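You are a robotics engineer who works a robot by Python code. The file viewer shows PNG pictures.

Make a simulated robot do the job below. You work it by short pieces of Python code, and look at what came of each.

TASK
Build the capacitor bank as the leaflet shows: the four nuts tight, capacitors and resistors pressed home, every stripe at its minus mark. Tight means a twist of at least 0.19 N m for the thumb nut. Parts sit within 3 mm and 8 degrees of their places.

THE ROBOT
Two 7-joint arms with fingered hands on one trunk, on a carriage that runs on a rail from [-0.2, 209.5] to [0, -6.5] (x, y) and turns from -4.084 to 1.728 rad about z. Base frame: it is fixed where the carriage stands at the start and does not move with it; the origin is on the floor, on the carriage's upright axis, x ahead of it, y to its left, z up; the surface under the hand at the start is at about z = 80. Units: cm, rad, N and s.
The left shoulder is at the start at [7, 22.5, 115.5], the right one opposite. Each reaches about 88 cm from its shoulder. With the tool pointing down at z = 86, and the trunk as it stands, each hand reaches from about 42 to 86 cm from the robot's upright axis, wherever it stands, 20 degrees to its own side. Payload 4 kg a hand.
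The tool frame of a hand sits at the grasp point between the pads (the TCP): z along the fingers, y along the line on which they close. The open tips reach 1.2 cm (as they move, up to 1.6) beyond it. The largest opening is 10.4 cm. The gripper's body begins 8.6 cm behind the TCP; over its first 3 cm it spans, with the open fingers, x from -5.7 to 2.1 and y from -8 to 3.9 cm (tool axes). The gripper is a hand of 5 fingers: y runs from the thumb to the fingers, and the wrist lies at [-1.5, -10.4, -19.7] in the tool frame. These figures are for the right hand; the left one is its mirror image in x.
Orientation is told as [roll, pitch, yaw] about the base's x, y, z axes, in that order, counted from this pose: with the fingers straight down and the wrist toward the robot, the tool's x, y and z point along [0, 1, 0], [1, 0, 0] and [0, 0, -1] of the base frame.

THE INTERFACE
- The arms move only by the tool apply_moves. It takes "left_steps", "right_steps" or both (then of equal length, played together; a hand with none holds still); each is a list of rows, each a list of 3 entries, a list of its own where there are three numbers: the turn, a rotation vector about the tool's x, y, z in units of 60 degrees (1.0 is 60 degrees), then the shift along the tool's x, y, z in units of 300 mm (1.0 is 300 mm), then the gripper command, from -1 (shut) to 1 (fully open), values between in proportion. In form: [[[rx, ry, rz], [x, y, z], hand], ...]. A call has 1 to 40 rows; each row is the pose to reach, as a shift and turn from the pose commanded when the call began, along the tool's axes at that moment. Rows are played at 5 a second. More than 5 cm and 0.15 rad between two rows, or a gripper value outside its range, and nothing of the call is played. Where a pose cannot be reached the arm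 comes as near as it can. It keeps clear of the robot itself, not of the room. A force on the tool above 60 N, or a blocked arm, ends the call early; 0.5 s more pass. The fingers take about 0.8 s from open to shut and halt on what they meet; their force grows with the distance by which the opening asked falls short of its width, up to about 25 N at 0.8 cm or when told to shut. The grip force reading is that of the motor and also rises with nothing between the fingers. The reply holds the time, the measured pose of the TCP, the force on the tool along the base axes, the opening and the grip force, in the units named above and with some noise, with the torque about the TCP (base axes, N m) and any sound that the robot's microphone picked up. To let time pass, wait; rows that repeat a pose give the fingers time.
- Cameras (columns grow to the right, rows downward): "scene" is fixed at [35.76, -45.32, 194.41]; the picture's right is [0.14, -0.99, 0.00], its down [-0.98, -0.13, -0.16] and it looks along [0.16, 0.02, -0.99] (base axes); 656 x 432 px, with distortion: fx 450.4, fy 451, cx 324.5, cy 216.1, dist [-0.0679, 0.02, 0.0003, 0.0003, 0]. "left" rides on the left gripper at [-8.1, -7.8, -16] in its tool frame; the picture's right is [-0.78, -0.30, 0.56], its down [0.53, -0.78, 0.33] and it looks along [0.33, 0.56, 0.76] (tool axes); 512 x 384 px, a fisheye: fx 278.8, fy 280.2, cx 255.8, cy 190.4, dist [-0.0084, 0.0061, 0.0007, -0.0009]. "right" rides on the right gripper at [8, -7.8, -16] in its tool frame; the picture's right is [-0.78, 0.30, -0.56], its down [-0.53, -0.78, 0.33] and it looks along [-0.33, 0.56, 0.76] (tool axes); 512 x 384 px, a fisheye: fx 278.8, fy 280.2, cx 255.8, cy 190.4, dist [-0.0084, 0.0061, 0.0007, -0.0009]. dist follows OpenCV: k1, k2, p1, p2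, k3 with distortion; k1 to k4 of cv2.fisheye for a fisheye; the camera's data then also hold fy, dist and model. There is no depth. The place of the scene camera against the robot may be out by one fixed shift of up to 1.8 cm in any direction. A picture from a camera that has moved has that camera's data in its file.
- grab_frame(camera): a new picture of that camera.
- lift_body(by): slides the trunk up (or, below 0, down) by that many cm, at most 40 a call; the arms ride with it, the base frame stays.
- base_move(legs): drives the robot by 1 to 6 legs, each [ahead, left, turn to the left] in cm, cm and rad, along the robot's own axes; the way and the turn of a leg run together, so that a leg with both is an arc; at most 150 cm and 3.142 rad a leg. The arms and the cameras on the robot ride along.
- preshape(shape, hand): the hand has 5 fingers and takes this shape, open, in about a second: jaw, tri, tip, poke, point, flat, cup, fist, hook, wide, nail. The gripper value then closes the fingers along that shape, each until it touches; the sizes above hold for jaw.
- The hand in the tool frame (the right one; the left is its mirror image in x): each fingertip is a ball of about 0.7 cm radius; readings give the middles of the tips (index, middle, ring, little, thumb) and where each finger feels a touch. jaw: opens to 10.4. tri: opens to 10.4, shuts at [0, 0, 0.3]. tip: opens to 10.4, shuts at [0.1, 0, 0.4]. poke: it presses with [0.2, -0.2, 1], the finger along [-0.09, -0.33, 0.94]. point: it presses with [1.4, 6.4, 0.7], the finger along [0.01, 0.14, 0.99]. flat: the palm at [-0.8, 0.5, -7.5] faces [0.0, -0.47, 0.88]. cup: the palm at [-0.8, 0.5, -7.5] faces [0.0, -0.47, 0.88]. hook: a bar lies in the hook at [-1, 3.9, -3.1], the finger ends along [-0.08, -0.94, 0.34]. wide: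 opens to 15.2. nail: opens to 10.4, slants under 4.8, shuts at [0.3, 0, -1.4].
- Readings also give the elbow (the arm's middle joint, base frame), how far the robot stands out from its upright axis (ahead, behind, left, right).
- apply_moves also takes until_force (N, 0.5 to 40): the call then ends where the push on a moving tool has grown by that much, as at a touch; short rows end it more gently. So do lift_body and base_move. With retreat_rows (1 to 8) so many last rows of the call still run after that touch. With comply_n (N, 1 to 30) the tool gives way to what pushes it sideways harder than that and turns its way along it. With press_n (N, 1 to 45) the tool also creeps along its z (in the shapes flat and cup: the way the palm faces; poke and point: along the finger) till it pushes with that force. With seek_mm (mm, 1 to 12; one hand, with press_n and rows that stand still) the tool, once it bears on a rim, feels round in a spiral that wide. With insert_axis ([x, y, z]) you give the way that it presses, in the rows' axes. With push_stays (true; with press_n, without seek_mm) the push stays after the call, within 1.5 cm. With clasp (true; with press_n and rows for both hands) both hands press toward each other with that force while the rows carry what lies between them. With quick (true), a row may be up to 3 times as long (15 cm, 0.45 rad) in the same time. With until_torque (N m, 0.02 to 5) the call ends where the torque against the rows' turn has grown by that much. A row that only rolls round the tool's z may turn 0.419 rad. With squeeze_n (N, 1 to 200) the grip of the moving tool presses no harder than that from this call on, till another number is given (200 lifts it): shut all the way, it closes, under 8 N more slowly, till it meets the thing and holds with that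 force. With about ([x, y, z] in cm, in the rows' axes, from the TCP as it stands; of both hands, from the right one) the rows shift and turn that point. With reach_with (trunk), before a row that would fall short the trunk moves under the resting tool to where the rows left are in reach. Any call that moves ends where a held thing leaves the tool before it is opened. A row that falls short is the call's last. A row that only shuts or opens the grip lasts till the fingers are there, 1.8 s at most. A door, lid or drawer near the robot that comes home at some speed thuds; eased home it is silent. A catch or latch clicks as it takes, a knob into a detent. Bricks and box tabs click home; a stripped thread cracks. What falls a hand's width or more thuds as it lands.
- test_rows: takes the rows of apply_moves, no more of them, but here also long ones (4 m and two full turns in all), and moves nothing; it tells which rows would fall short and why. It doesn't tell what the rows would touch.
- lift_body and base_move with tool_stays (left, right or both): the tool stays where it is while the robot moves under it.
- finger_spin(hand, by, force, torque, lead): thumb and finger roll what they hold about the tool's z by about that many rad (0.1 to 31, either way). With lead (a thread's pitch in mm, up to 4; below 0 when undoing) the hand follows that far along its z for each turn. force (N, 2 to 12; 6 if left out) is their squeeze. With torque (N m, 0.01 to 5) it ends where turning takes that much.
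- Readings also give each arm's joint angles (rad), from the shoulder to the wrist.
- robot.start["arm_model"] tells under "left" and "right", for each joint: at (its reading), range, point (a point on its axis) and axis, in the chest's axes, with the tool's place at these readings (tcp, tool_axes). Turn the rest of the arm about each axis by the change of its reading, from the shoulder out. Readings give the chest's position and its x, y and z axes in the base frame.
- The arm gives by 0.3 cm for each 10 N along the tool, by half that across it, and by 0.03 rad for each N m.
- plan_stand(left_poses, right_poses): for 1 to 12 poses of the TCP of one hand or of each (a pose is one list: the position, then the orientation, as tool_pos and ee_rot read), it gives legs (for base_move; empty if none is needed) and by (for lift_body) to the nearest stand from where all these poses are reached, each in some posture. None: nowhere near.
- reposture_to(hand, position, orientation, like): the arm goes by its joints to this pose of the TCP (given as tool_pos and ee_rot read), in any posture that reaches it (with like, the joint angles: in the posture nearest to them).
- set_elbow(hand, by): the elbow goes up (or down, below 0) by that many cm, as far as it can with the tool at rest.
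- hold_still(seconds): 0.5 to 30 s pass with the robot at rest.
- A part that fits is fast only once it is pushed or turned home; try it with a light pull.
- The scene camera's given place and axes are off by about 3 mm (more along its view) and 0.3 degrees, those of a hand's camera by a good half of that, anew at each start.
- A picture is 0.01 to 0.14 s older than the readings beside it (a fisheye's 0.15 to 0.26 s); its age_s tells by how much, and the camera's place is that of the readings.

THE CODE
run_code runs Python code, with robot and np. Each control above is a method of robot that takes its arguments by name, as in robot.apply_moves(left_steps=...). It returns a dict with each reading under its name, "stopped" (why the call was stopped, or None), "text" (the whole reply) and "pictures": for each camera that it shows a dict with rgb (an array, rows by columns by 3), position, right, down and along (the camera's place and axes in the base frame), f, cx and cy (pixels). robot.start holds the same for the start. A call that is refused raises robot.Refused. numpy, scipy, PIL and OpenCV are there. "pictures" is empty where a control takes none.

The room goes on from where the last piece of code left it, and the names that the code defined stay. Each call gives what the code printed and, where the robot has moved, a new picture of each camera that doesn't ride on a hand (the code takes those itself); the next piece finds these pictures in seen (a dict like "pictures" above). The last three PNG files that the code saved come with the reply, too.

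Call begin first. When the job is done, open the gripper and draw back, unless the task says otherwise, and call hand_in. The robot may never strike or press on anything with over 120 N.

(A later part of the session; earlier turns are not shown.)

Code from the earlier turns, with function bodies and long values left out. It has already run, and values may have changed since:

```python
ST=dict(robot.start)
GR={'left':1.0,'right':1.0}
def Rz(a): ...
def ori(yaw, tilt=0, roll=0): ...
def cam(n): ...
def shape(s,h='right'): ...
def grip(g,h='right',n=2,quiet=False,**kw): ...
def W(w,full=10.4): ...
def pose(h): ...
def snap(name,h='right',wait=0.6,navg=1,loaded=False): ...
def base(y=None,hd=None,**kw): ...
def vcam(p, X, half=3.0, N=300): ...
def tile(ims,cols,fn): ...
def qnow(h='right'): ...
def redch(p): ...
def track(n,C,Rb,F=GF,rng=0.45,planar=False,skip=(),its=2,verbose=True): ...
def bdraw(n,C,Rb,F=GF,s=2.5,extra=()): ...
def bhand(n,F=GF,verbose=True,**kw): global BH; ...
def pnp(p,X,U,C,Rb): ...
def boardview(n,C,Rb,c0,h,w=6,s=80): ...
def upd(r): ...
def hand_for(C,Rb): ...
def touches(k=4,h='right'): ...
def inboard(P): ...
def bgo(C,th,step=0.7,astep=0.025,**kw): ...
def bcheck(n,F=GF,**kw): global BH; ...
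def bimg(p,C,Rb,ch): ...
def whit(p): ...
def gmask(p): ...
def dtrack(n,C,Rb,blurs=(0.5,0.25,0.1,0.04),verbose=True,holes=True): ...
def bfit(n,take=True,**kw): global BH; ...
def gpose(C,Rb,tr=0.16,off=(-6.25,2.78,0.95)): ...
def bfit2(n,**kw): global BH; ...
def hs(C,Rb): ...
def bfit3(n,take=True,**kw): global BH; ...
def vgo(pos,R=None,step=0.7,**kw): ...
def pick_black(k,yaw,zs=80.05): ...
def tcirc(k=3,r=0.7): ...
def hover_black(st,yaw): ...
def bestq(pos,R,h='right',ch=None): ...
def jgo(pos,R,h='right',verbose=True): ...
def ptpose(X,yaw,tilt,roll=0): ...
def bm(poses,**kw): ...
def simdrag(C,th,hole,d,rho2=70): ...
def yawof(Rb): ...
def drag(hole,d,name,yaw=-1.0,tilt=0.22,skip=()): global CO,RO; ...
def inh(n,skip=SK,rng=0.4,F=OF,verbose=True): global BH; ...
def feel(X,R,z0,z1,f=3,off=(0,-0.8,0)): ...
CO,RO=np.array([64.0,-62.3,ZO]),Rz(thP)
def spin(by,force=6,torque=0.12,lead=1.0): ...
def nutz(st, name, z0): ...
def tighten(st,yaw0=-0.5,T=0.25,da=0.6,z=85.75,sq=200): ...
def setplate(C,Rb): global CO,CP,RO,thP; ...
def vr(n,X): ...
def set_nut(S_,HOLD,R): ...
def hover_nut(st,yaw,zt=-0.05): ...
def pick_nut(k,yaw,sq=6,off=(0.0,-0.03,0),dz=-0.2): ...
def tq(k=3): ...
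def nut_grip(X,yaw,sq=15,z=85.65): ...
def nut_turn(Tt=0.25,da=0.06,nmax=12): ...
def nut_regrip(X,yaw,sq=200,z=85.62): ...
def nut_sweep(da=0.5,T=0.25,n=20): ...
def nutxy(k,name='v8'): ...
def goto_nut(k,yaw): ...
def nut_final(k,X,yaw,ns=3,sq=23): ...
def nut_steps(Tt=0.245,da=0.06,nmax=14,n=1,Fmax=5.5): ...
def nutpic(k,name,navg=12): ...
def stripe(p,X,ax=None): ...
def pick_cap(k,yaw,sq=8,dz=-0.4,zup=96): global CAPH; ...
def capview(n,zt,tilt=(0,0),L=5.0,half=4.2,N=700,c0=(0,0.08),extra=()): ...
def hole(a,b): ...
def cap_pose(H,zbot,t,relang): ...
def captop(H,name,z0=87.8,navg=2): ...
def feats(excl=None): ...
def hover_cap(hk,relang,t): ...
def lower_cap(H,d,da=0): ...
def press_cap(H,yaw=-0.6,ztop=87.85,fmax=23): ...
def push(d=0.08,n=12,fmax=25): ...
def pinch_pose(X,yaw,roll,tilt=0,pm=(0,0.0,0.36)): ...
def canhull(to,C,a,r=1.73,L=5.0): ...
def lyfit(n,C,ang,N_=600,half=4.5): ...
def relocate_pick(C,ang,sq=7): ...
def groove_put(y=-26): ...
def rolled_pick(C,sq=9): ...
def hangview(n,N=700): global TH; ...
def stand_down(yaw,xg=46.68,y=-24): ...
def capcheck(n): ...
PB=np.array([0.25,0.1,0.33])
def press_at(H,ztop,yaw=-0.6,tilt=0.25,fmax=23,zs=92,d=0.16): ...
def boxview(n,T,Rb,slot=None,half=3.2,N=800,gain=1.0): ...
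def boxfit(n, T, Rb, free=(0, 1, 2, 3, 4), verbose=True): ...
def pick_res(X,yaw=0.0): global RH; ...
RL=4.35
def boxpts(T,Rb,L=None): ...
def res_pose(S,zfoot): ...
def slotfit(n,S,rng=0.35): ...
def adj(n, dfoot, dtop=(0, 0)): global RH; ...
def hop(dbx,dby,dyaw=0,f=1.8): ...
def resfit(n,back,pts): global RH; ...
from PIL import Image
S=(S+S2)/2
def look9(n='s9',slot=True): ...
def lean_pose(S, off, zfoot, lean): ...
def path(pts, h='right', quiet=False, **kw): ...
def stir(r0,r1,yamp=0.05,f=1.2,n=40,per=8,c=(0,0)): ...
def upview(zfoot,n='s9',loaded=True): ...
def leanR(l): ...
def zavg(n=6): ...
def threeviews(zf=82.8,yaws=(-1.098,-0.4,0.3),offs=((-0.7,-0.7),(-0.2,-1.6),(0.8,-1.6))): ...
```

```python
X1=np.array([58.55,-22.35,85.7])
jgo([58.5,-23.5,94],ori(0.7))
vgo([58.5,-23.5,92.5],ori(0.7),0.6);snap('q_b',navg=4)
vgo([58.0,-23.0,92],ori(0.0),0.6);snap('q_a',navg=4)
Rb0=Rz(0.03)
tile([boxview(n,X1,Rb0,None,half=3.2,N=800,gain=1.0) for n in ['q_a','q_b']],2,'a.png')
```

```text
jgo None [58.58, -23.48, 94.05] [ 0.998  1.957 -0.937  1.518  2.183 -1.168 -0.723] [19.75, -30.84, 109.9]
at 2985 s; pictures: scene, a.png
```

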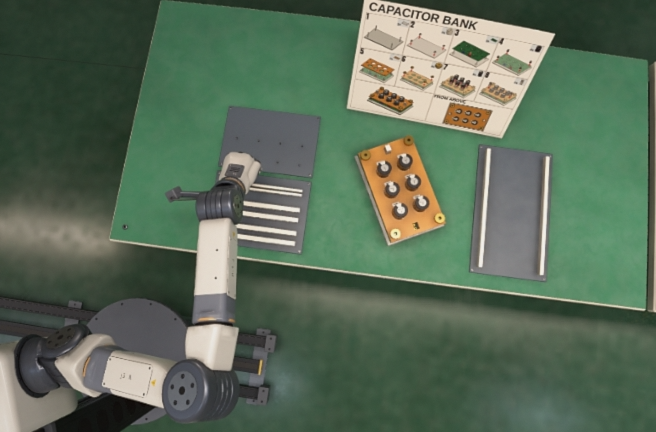

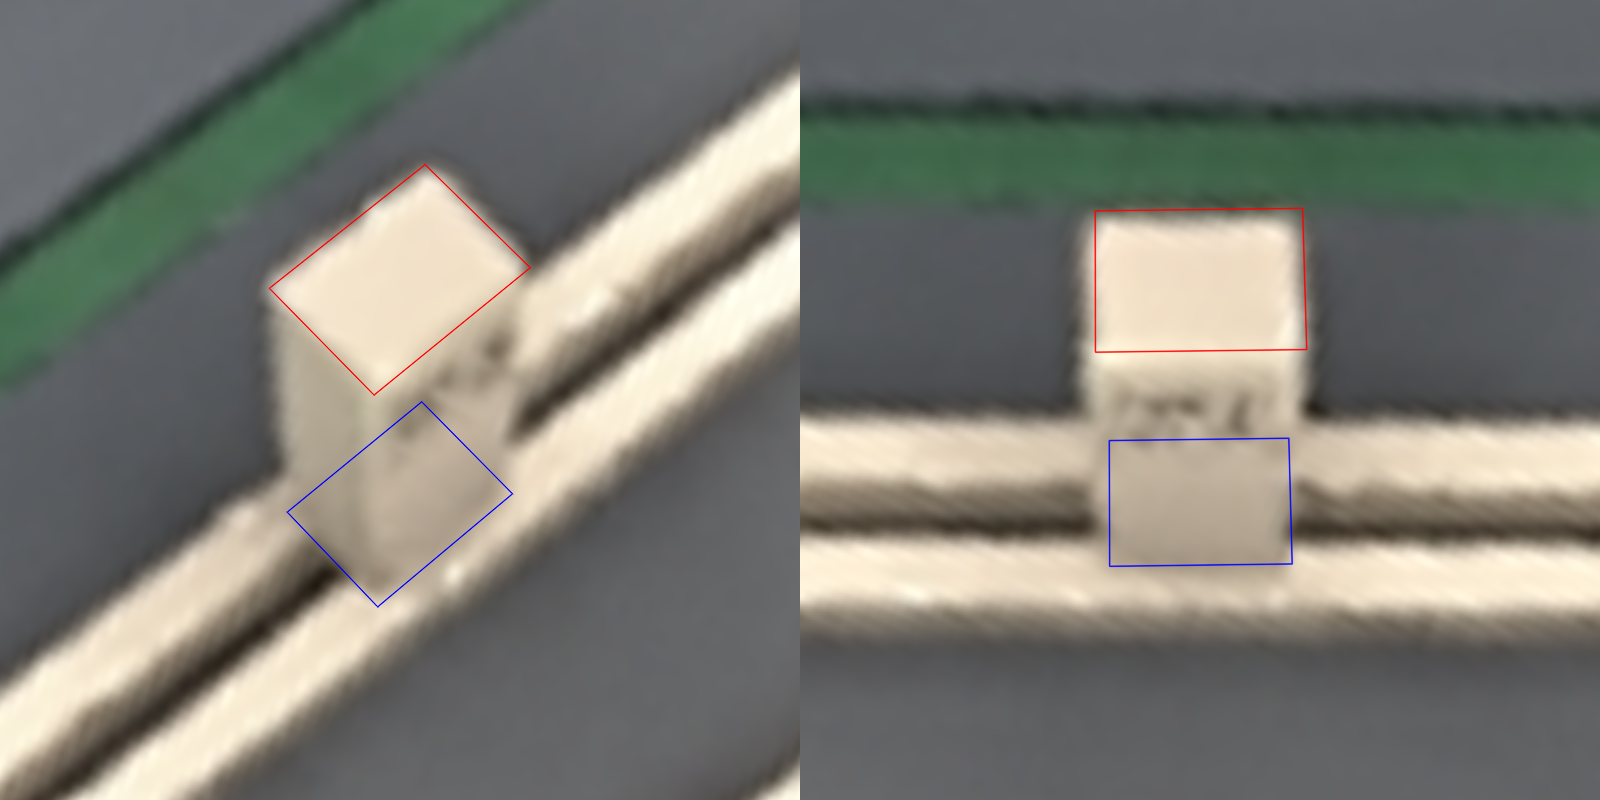

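```python
T=np.array([58.54,-22.32,85.7]);Rb=Rz(0.02);R=ori(0.02)
grip(W(2.6),n=3,quiet=True);T0=T-R@np.array([0.08,-0.03,0])
vgo([T0[0],T0[1],87.6],R,0.6);vgo([T0[0],T0[1],84.6],R,0.25,until_force=2.2)
snap('q_c',navg=3);im0=boxview('q_c',T,Rb,None,half=3.2,N=660)
grip(W(1.6),n=3,quiet=True,squeeze_n=3.2);grip(-1,n=3,squeeze_n=3.2)
p0,R0_=pose('right');RH=(R0_.T@(T-p0),R0_.T@Rb);print(RH[0])
snap('q_d',navg=3);im1=boxview('q_d',T,Rb,None,half=3.2,N=660)
if ST['right_finger_force']>2:
    vgo([T0[0],T0[1],86.2],R,0.3,until_force=4);vgo([T0[0],T0[1],90],R,0.8)
snap('s9',navg=3);p=cam('s9');T2,Rb2=p['tp']+p['tR']@RH[0],p['tR']@RH[1]
tile([im0,im1,boxview('s9',T2,Rb2,None,half=3.2,N=660)],3,'a.png');print(ST['right_touch'],ST['right_gripper_width'])
```

```text
w 0.7 f 3.0 [[0.09, 1.01, 0.39], [-0.91, -0.34, -5.2], [-2.51, -0.73, -5.92], [-3.6, -0.71, -6.56], [0.01, -1.25, 0.26]] [-0.4, 0.5, -0.3] {'right_touch': [[0.08, 0.53, 0.34], None, None, None, [-0.02, -0.68, 0.32]]}
[ 0.01551349 -0.02112988 -1.10478553]
[[0.07, 0.45, 0.54], None, None, None, [0.12, -0.72, 0.28]] 0.51
at 2999 s; pictures: scene, a.png
```

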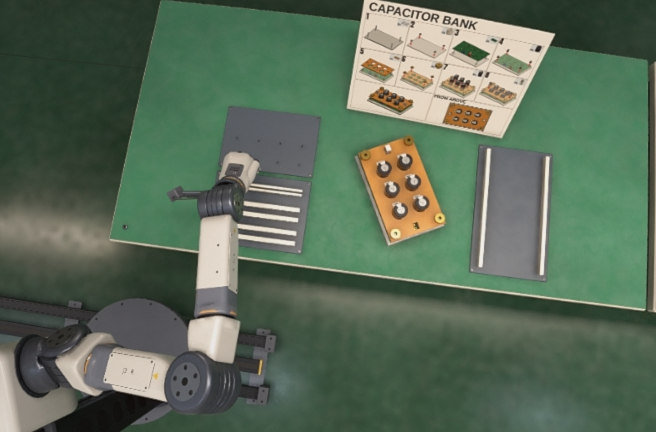

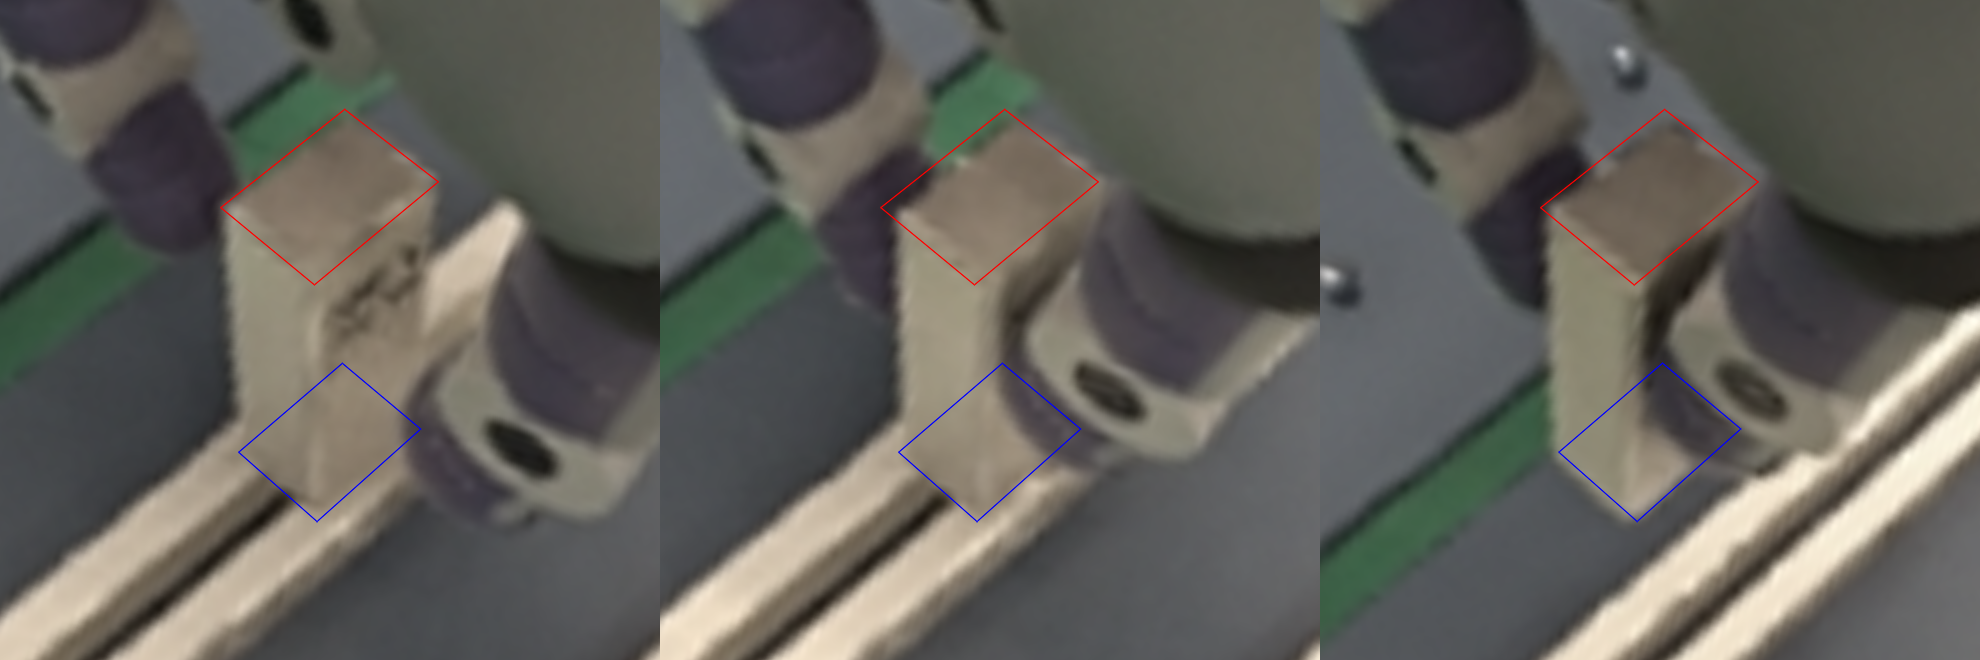

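```python
vgo([T0[0],T0[1],96.5],R,1.0)
base(y=-6.5,hd=0.5)
Sfar=S.copy();S=hole(0,-10.2);print(S,ST['right_touch'])
jgo([S[0],S[1],96],ori(-1.098))
vgo([S[0]-0.5,S[1]-1.5,92.5],ori(-1.098),0.7)
snap('s9',navg=4);p=cam('s9');T2,Rb2=p['tp']+p['tR']@RH[0],p['tR']@RH[1]
S2=slotfit('s9',S)
tile([boxview('s9',T2,Rb2,S2,half=4,N=900),boxview('s9',S2+[0,0,2.2],RO,S2,half=4,N=900)],2,'a.png');print(ST['right_touch'],ST['right_gripper_width'])
```

```text
t=3003.5 | l [21.79, 44.98, 107.73] [0.0, 0.002, 0.795] F[-0.1, -0.7, -0.6] T[0.02, 0.0, 0.02] w10.38 g0.1 | r [62.51, -43.19, 96.49] [-0.001, -0.005, 0.12] F[1.0, 0.1, 0.0] T[-0.04, -0.01, -0.01] w0.67 g3.4  {'right_touch': [[0.07, 0.5, 0.55], None, None, None, [0.07, -0.7, 0.34]]}
[-0.43, -6.22, 0.5] [0.11, -6.44, 102.59]
[ 53.6379744  -66.13565371  84.25      ] [[0.01, 0.53, 0.57], None, None, None, [0.09, -0.73, 0.36]]
jgo None [53.74, -66.21, 96.01] [ 1.047  2.243 -1.072  1.634  1.314 -1.325  1.133] [15.94, -55.23, 113.47]
slot [-0.01 -0.07] 10.5
[[0.1, 0.5, 0.42], None, None, None, [0.12, -0.74, 0.29]] 0.64
at 3009 s; pictures: scene, a.png
```

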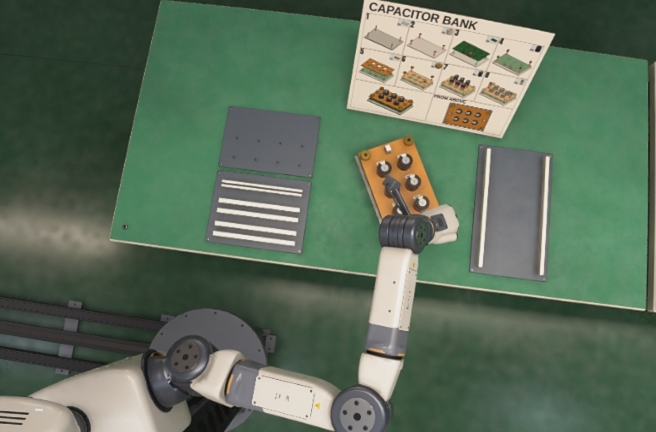

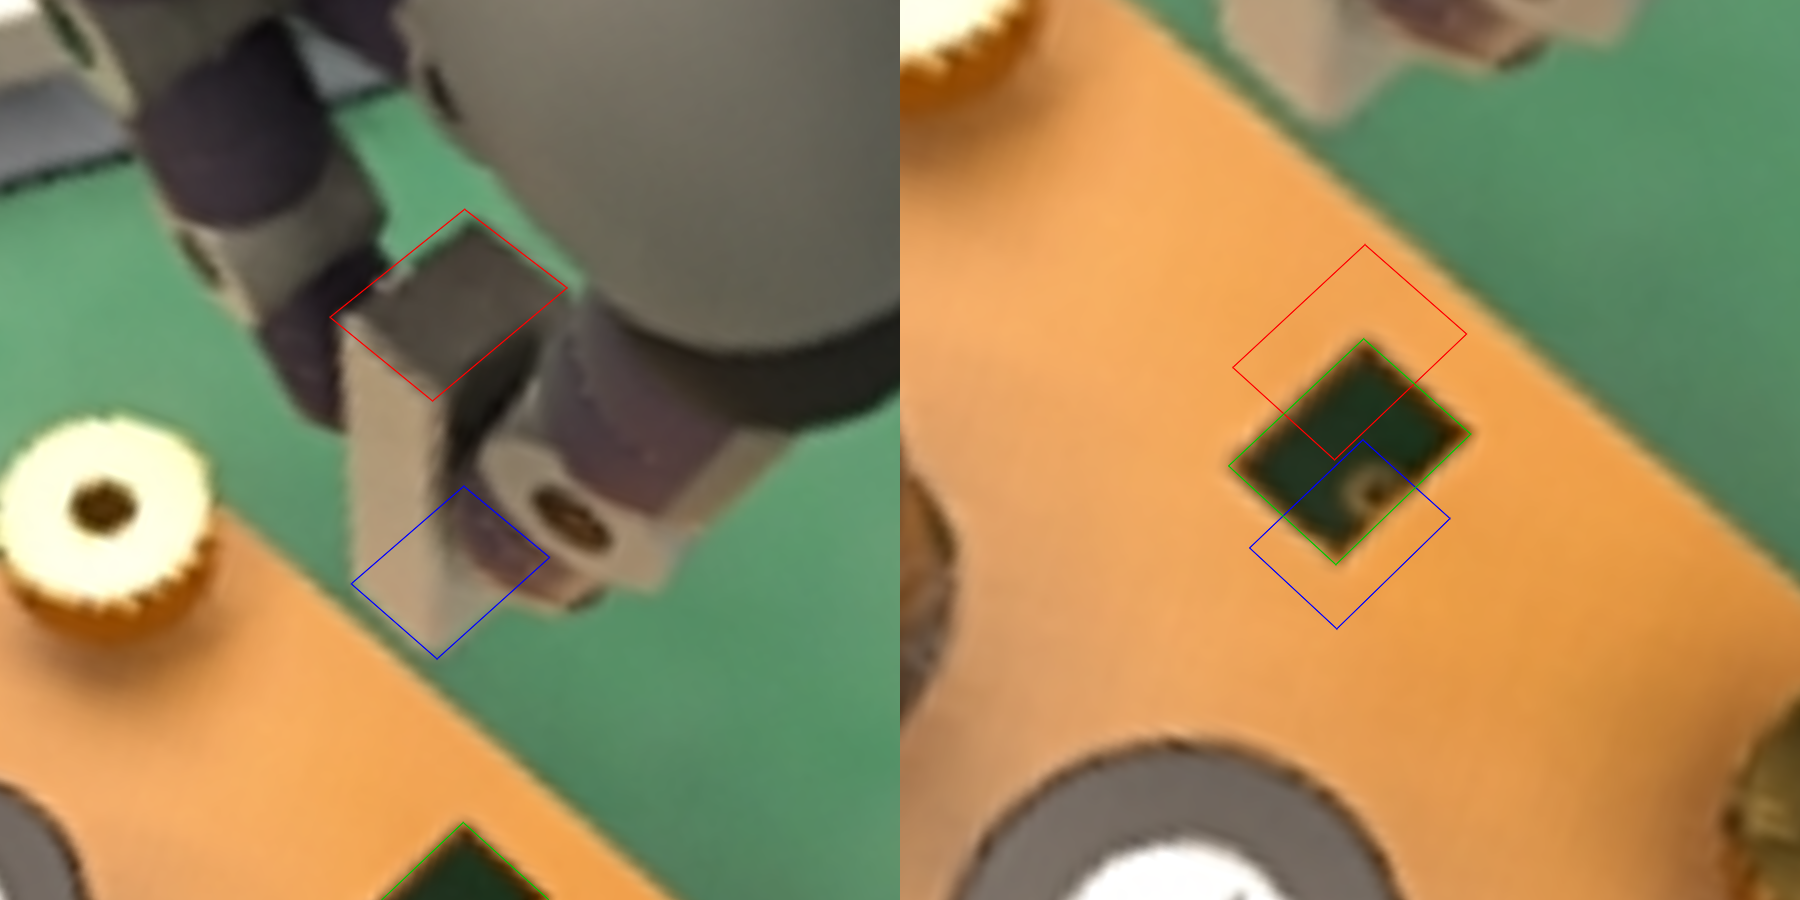

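```python
adj('s9',(0,0.05),(0.075,0.0));S=(S+S2*2)/3
ps,R=res_pose(S,87.3);vgo(ps,R,0.6)
ps,R=res_pose(S,85.2);vgo(ps,R,0.3,until_force=2.5)
snap('s9',navg=4);p=cam('s9');T,Rb=p['tp']+p['tR']@RH[0],p['tR']@RH[1]
S2=slotfit('s9',S);print(RO.T@(T-Rb[:,2]*RL-S))
tile([boxview('s9',T,Rb,S,half=3.6,N=900,gain=1.2),vcam(p,T-Rb[:,2]*2.2,3.6,900)[0]],2,'a.png')
```

```text
slot [ 0.03 -0.09] 4.9
[-0.01040304  0.05800827  0.98785942]
at 3012 s; pictures: scene, a.png
```

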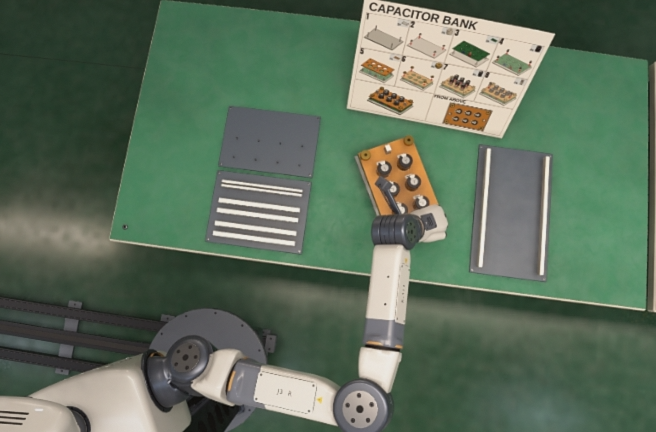

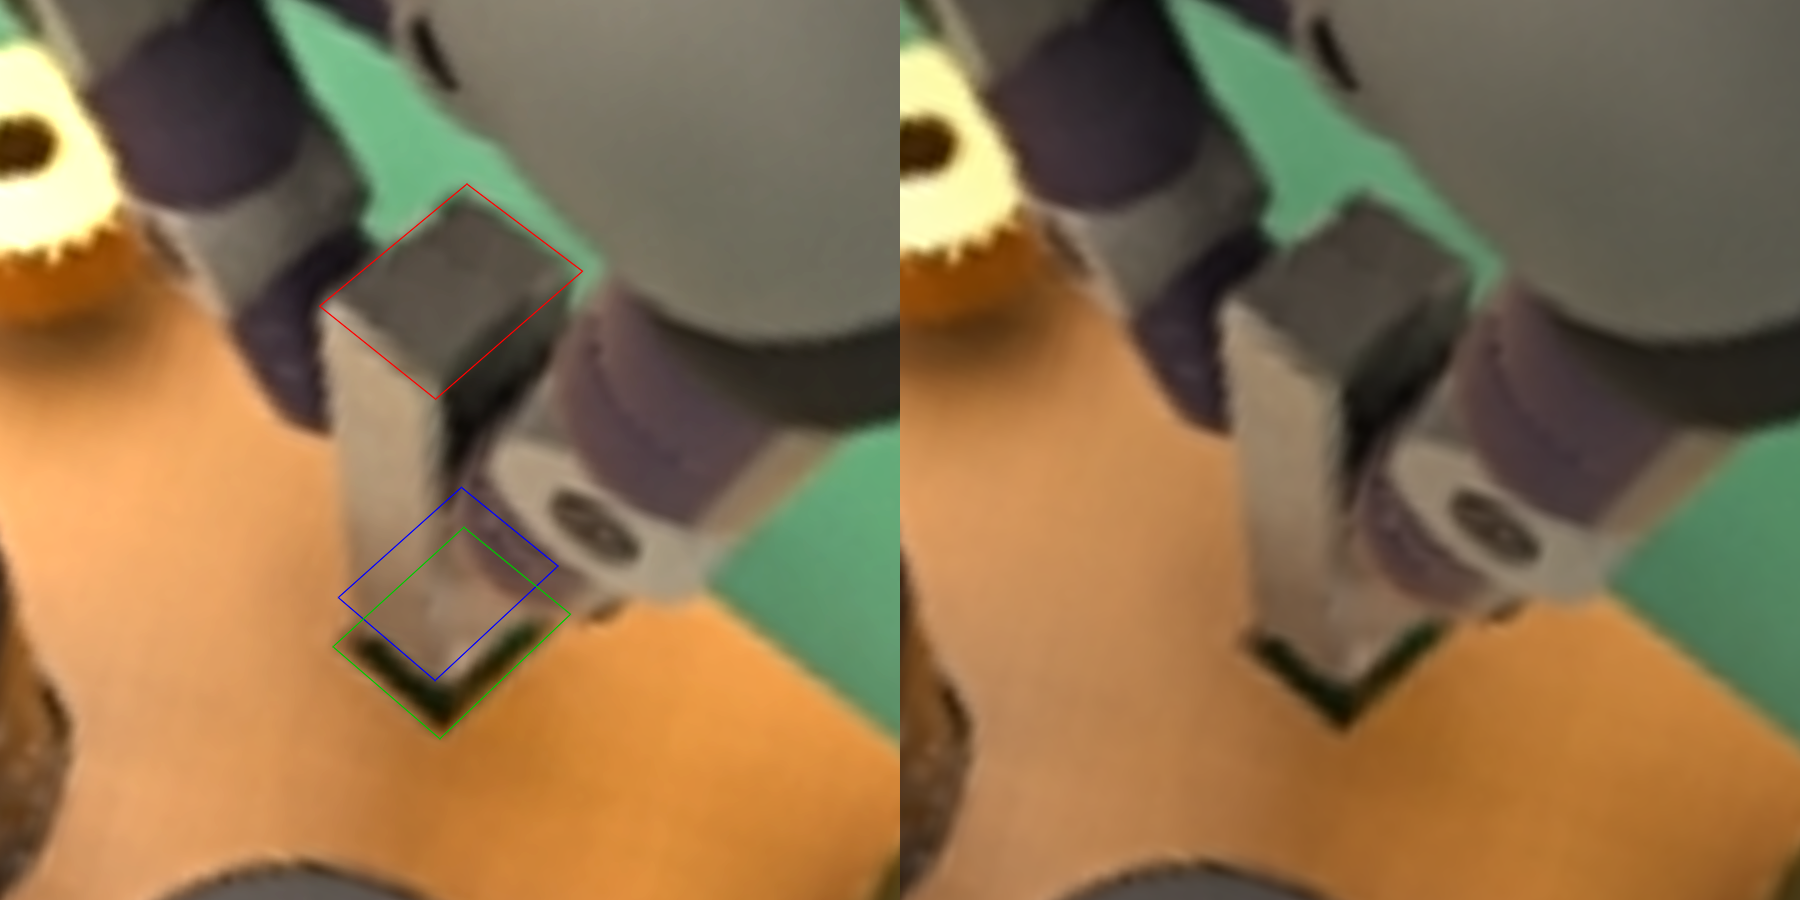

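```python
path([((0.08,-0.08,0),2),((0.08,-0.08,-0.6),5),((0.08,-0.08,-1.6),20)],until_force=1.8)
look9()
```

```text
t=3017.2 STOP: stopped in row 21 (right hand): the force on the tool changed by as much as was asked; the commanded pose now lies on the row's line, as far along as the tool got | r [53.49, -66.27, 87.4] [0.006, 0.017, -1.101] F[-0.5, 0.1, 1.3] T[0.03, 0.0, -0.03] w0.73 g3.0  {'right_touch': [[0.12, 0.51, 0.39], None, None, None, [-0.08, -0.72, 0.3]]}
[ 53.49 -66.27  87.4 ] foot-slot [ 0.08 -0.1  -0.18] 0.73 3.2 [[0.1, 0.54, 0.41], None, None, None, [-0.07, -0.67, 0.26]] [0.8, 0.2, 0.9]
at 3018 s; pictures: scene, a.png
```

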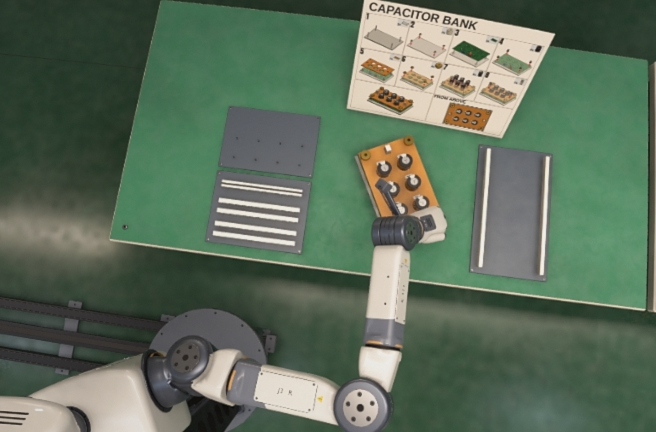

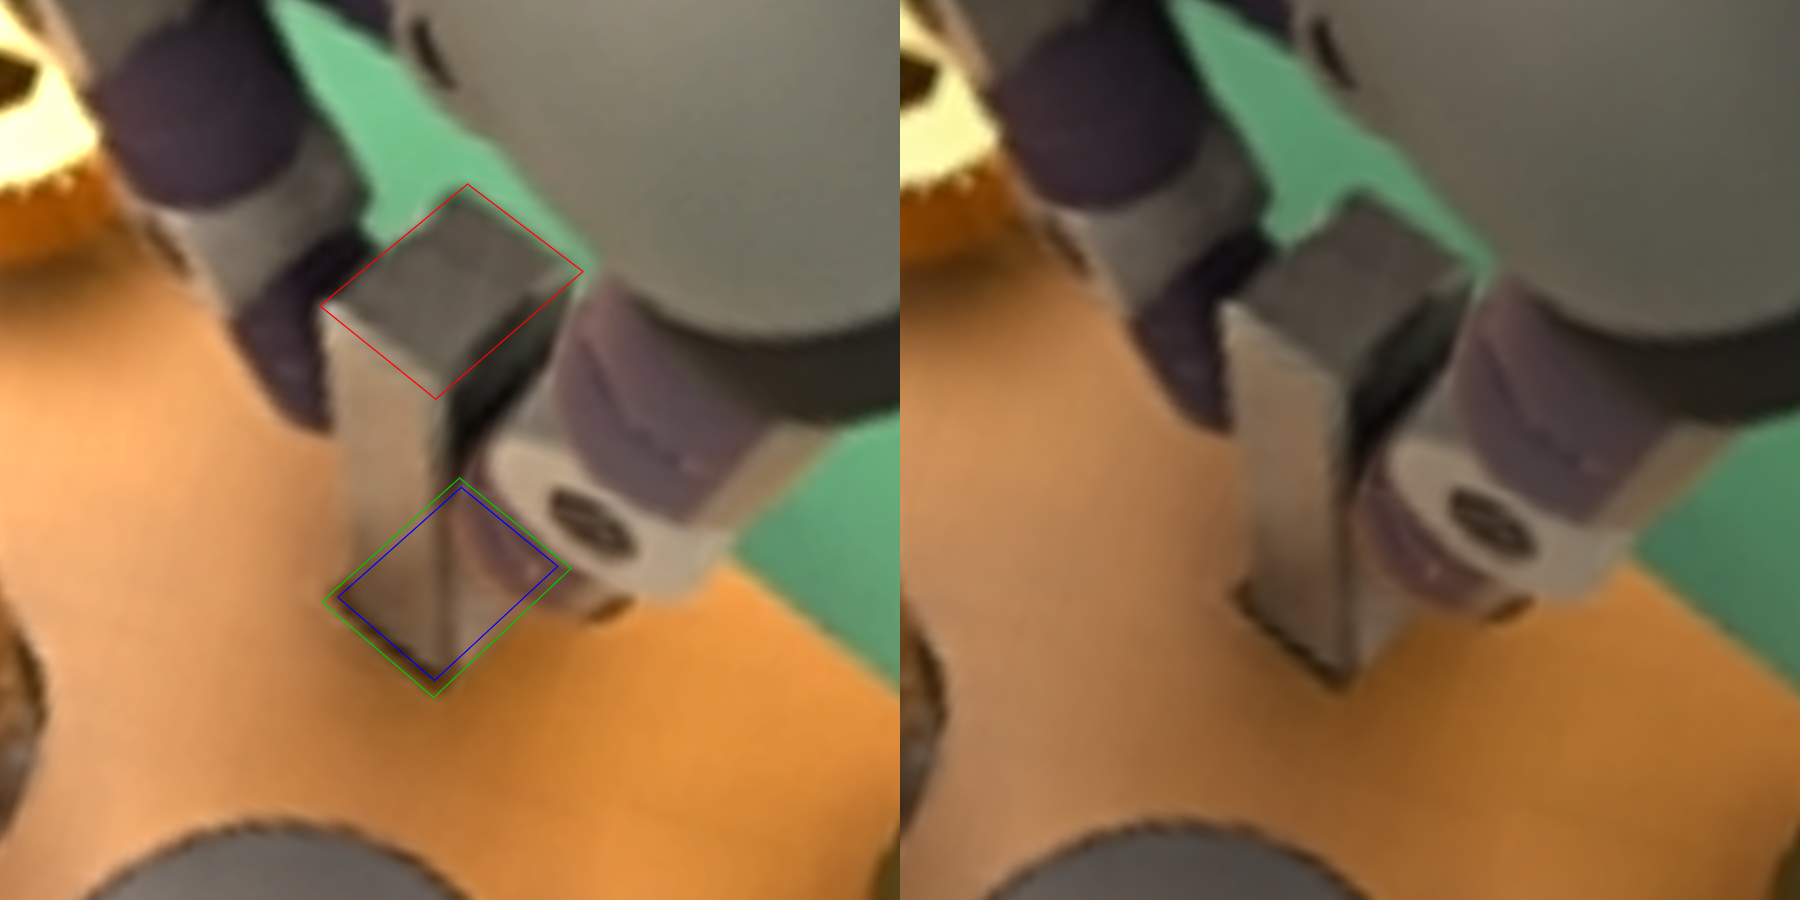

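```python
path([((0,0,0.1),1),((0.04,0.08,0.1),2),((0.04,0.08,-0.02),2)],quiet=True)
stir(0.04,0.16,yamp=0.04,f=1.2,n=32)
look9()
```

```text
t=3025.6 | r [53.69, -66.25, 87.43] [0.0, 0.018, -1.097] F[-0.1, -0.2, 1.3] T[0.02, 0.0, 0.01] w0.66 g3.1  {'right_touch': [[0.16, 0.51, 0.45], None, None, None, [-0.07, -0.74, 0.25]]}
[ 53.69 -66.25  87.43] foot-slot [ 0.13 -0.01 -0.15] 0.66 3.2 [[0.08, 0.44, 0.39], None, None, None, [-0.04, -0.72, 0.25]] [-1.4, 0.3, 2.1]
at 3026 s; pictures: scene, a.png
```

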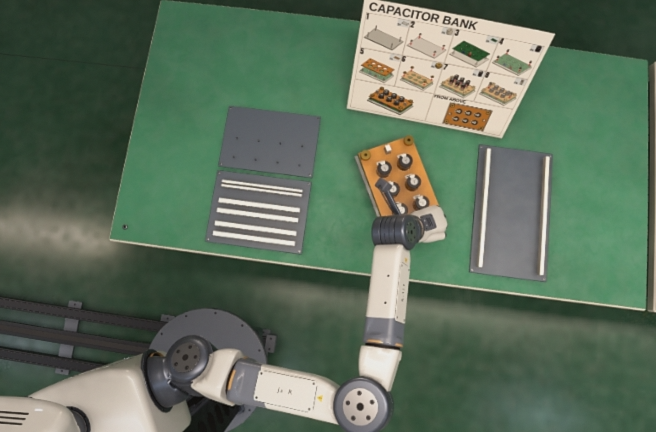

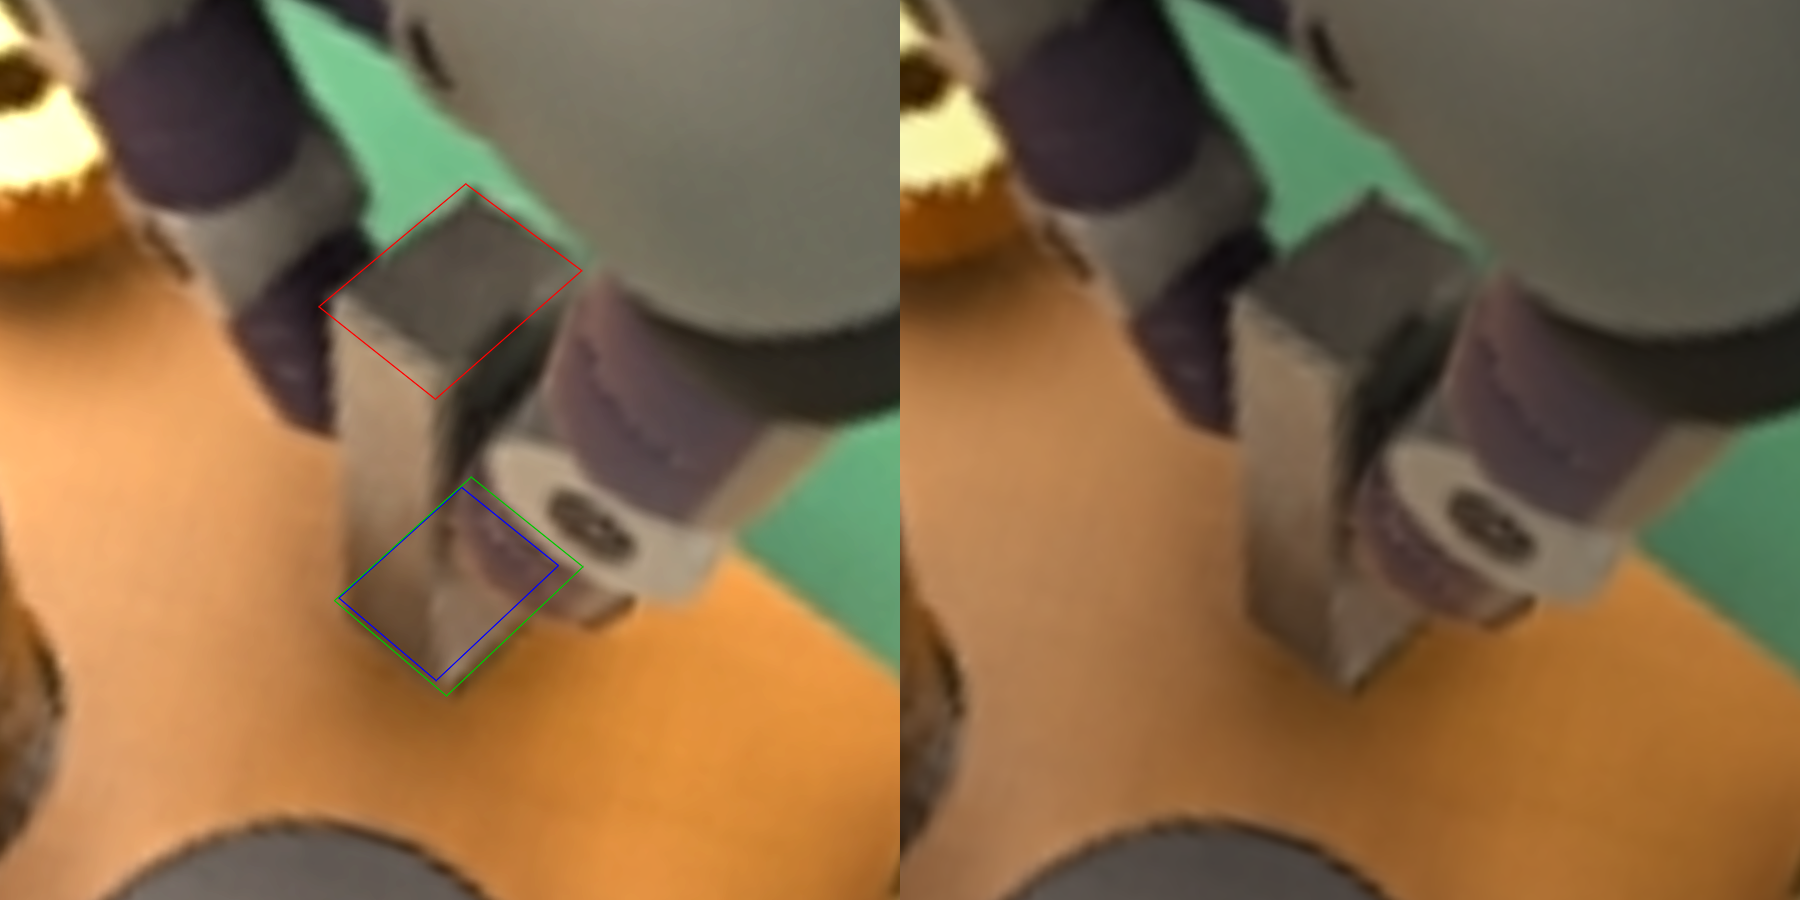

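```python
path([((0,0,0.15),1),((-0.01,-0.06,0.15),2),((-0.01,-0.06,0.02),2)],quiet=True)
stir(0.06,0.22,yamp=0.06,f=1.2,n=40)
look9()
```

```text
t=3035.8 | r [53.53, -66.42, 86.02] [-0.003, 0.015, -1.099] F[-1.0, 0.4, 0.0] T[-0.02, -0.03, -0.02] w0.52 g3.0  {'right_touch': [[0.08, 0.44, 0.43], None, None, None, [0.01, -0.71, 0.29]]}
[ 53.53 -66.42  86.02] foot-slot [ 0.16 -0.13 -1.56] 0.52 2.2 [[0.11, 0.48, 0.52], None, None, None, [0.0, -0.75, 0.31]] [-1.1, 0.1, -0.1]
at 3036 s; pictures: scene, a.png
```

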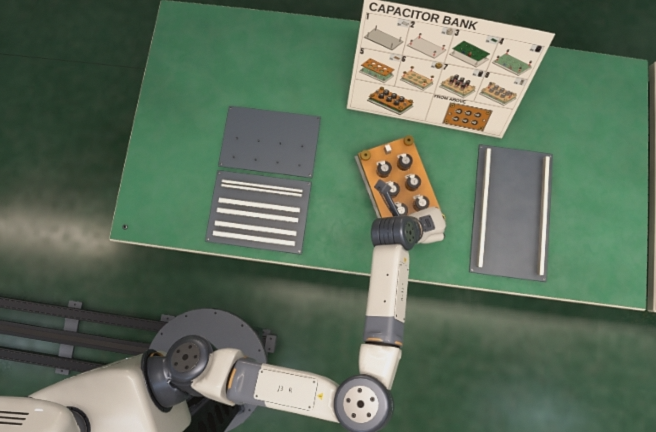

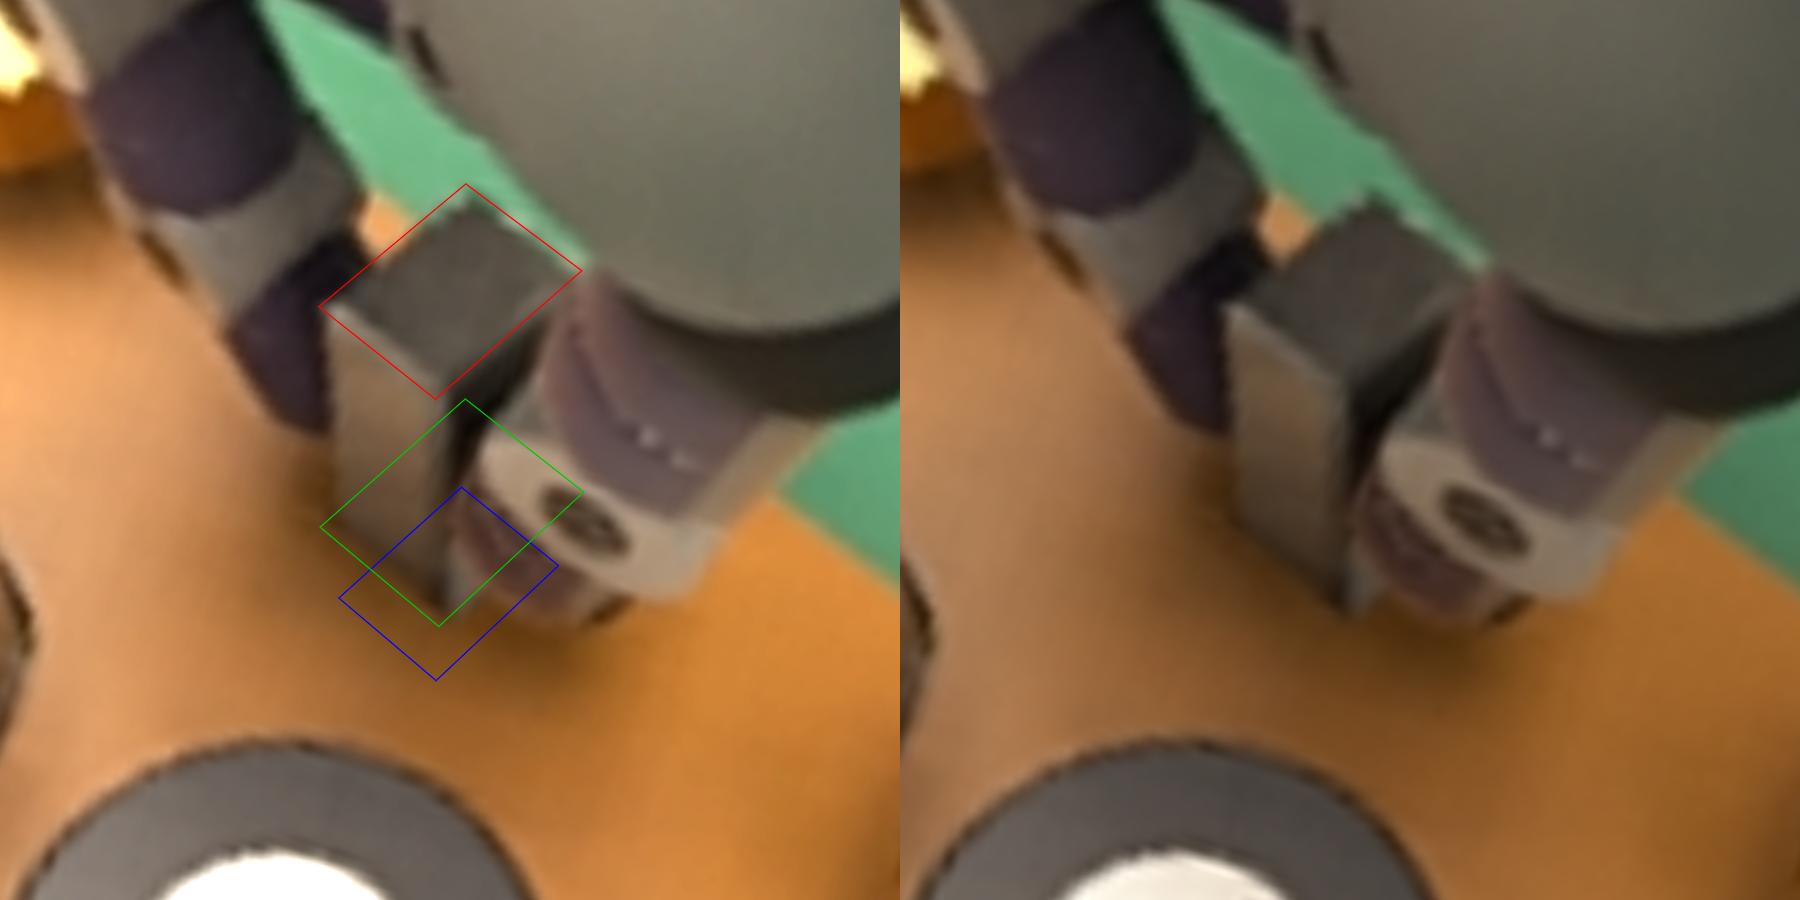

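```python
path([((-0.02,0.02,-0.35),8)],until_force=2.2)
stir(0.04,0.08,yamp=0.02,f=1.6,n=13)
print(zavg(3))
grip(W(1.4),n=4,quiet=True);grip(W(2.8),n=3,quiet=True)
p0,R=pose('right');vgo([p0[0],p0[1],90.8],R,0.5)
grip(W(5),n=3,quiet=True)
threeviews(82.75,yaws=(-1.098,-0.75,-0.4),offs=((-0.7,-0.7),(-0.4,-1.2),(-0.2,-1.6)))
```

```text
t=3037.7 STOP: stopped in row 4 (right hand): the force on the tool changed by as much as was asked; the commanded pose now lies on the row's line, as far along as the tool got | r [53.53, -66.39, 85.98] [-0.003, 0.015, -1.099] F[0.3, 0.2, 1.7] T[0.0, -0.04, 0.02] w0.53 g3.0  {'right_touch': [[0.1, 0.48, 0.45], None, None, None, [-0.06, -0.68, 0.28]]}
t=3040.6 | r [53.61, -66.24, 85.93] [0.001, 0.02, -1.098] F[0.6, 0.9, 1.6] T[-0.01, -0.01, -0.02] w0.53 g3.2  {'right_touch': [[0.09, 0.48, 0.62], None, None, None, [0.0, -0.64, 0.3]]}
(array([ 53.6 , -66.25,  85.93]), array([-0.4,  0.8,  2.1]))
at 3055 s; pictures: scene, a.png
```

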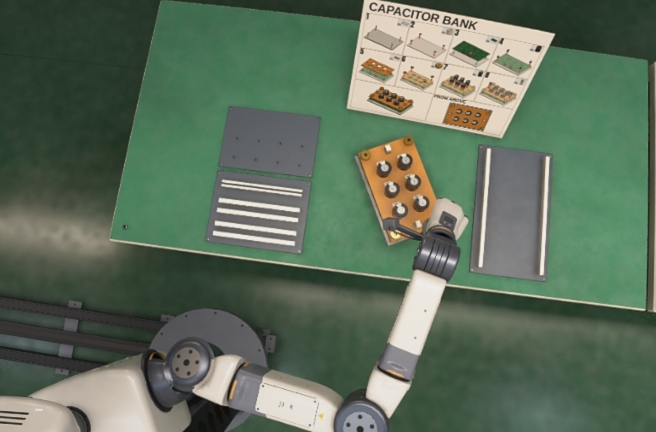

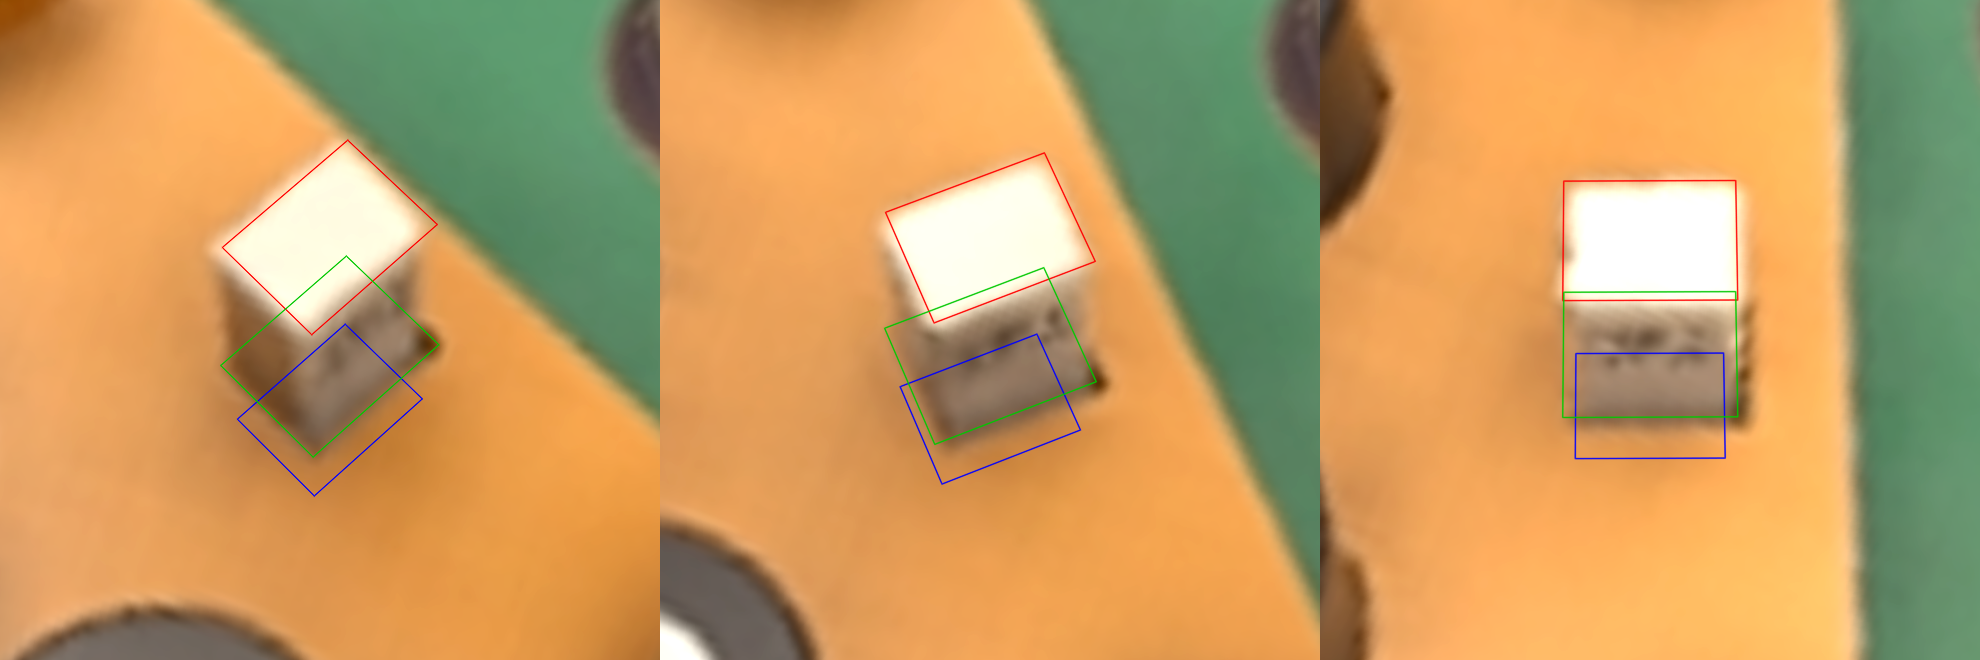

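```python
vgo([S[0],S[1],94],ori(-0.6),0.8)
shape('poke')
press_at(S+RO@[-0.04,-0.03,0],87.1,yaw=-0.6,tilt=0.25,fmax=22,zs=92,d=0.14)
```

```text
poke 0.0 [[0.22, 0.46, 0.39], [-0.95, -0.39, -4.17], [-2.51, -0.73, -5.29], [-3.91, -0.93, -5.44], [1.1, 0.02, -3.74]]
t=3065.1 STOP: stopped in row 16 (right hand): the force on the tool changed by as much as was asked; the commanded pose now lies on the row's line, as far along as the tool got | r [53.1, -66.12, 88.21] [0.002, -0.242, -0.601] F[-0.5, 0.6, 1.0] T[0.0, 0.0, 0.01] w0.00 g0.1  {'right_touch': [[0.56, 0.43, 1.15], None, None, None, None]}
[(88.12, 86.99, 3.0), (88.13, 86.97, 2.7), (88.07, 86.95, 5.9), (87.9, 86.81, 7.2), (87.88, 86.9, 8.9), (87.64, 86.54, 7.8), (87.58, 86.64, 8.5), (87.43, 86.43, 10.2), (87.44, 86.37, 12.6), (87.61, 86.39, 15.6), (87.6, 86.52, 16.2), (87.46, 86.48, 19.3), (87.44, 86.29, 21.5), (87.47, 86.37, 23.7)] [-2.2 -0.2 23.7] [[0.53, 0.53, 1.1], None, None, None, None] [0.24, 0.23, 0.37]
t=3082.7 STOP: stopped in row 18 (right hand): the force on the tool changed by as much as was asked; the commanded pose now lies on the row's line, as far along as the tool got | r [53.42, -66.27, 87.54] [0.004, -0.253, -0.601] F[0.4, -0.7, -0.3] T[0.0, 0.01, 0.0] w0.00 g0.1  
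PRESSED: top was 87.19 now 86.52 None
at 3084 s; pictures: scene
```

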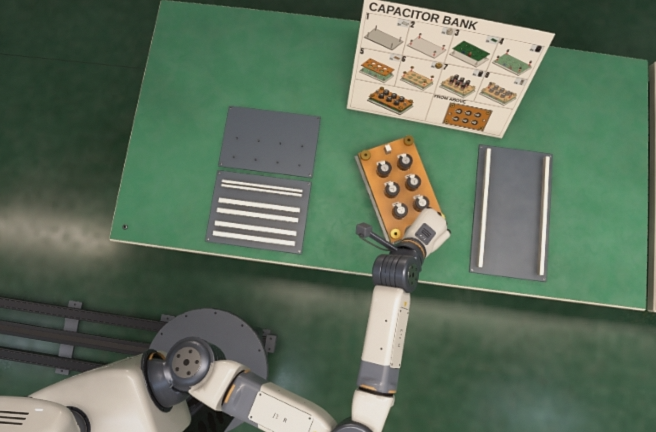

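```python
vgo([S[0],S[1],94.5],ori(-0.6),0.8)
shape('tip')
vgo([S[0]-0.5,S[1]-2.5,95],ori(-0.4),0.8);snap('r_c',navg=4)
imr=boxview('r_c',np.array([S[0],S[1],86.5]),RO,S,half=3.2,N=768)
vgo([62,-66,99],ori(-0.3),1.0);snap('f1',navg=4)
Image.fromarray(np.hstack([np.array(Image.fromarray(cam('f1')['rgb']).resize((1024,768),Image.LANCZOS)),imr])).save('b.png')
capcheck('f1')
```

```text
tip 9.38 [[-0.05, 5.45, 0.42], [-0.89, -0.41, -4.68], [-2.46, -0.67, -5.54], [-3.67, -0.85, -6.25], [0.04, -5.58, 0.21]]
(-2.8, -5.6) top offset [-0.14 -0.03] 7.5 stripe err -0.008 [  0.9 174.7]
(-2.8, 0) top offset [-0.14 -0.01] 8.9 stripe err -0.006 [  0.9 157.5]
(-2.8, 5.6) top offset [-0.16 -0.04] 7.3 stripe err 0.007 [  0.8 175.3]
(2.8, -5.6) top offset [-0.13  0.  ] 8.1 stripe err -0.028 [  0.9 162.2]
(2.8, 0) top offset [-0.14 -0.04] 7.1 stripe err 0.002 [  0.9 178.7]
(2.8, 5.6) top offset [-0.18 -0.03] 6.9 stripe err -0.012 [  0.8 183. ]
at 3093 s; pictures: scene, b.png
```

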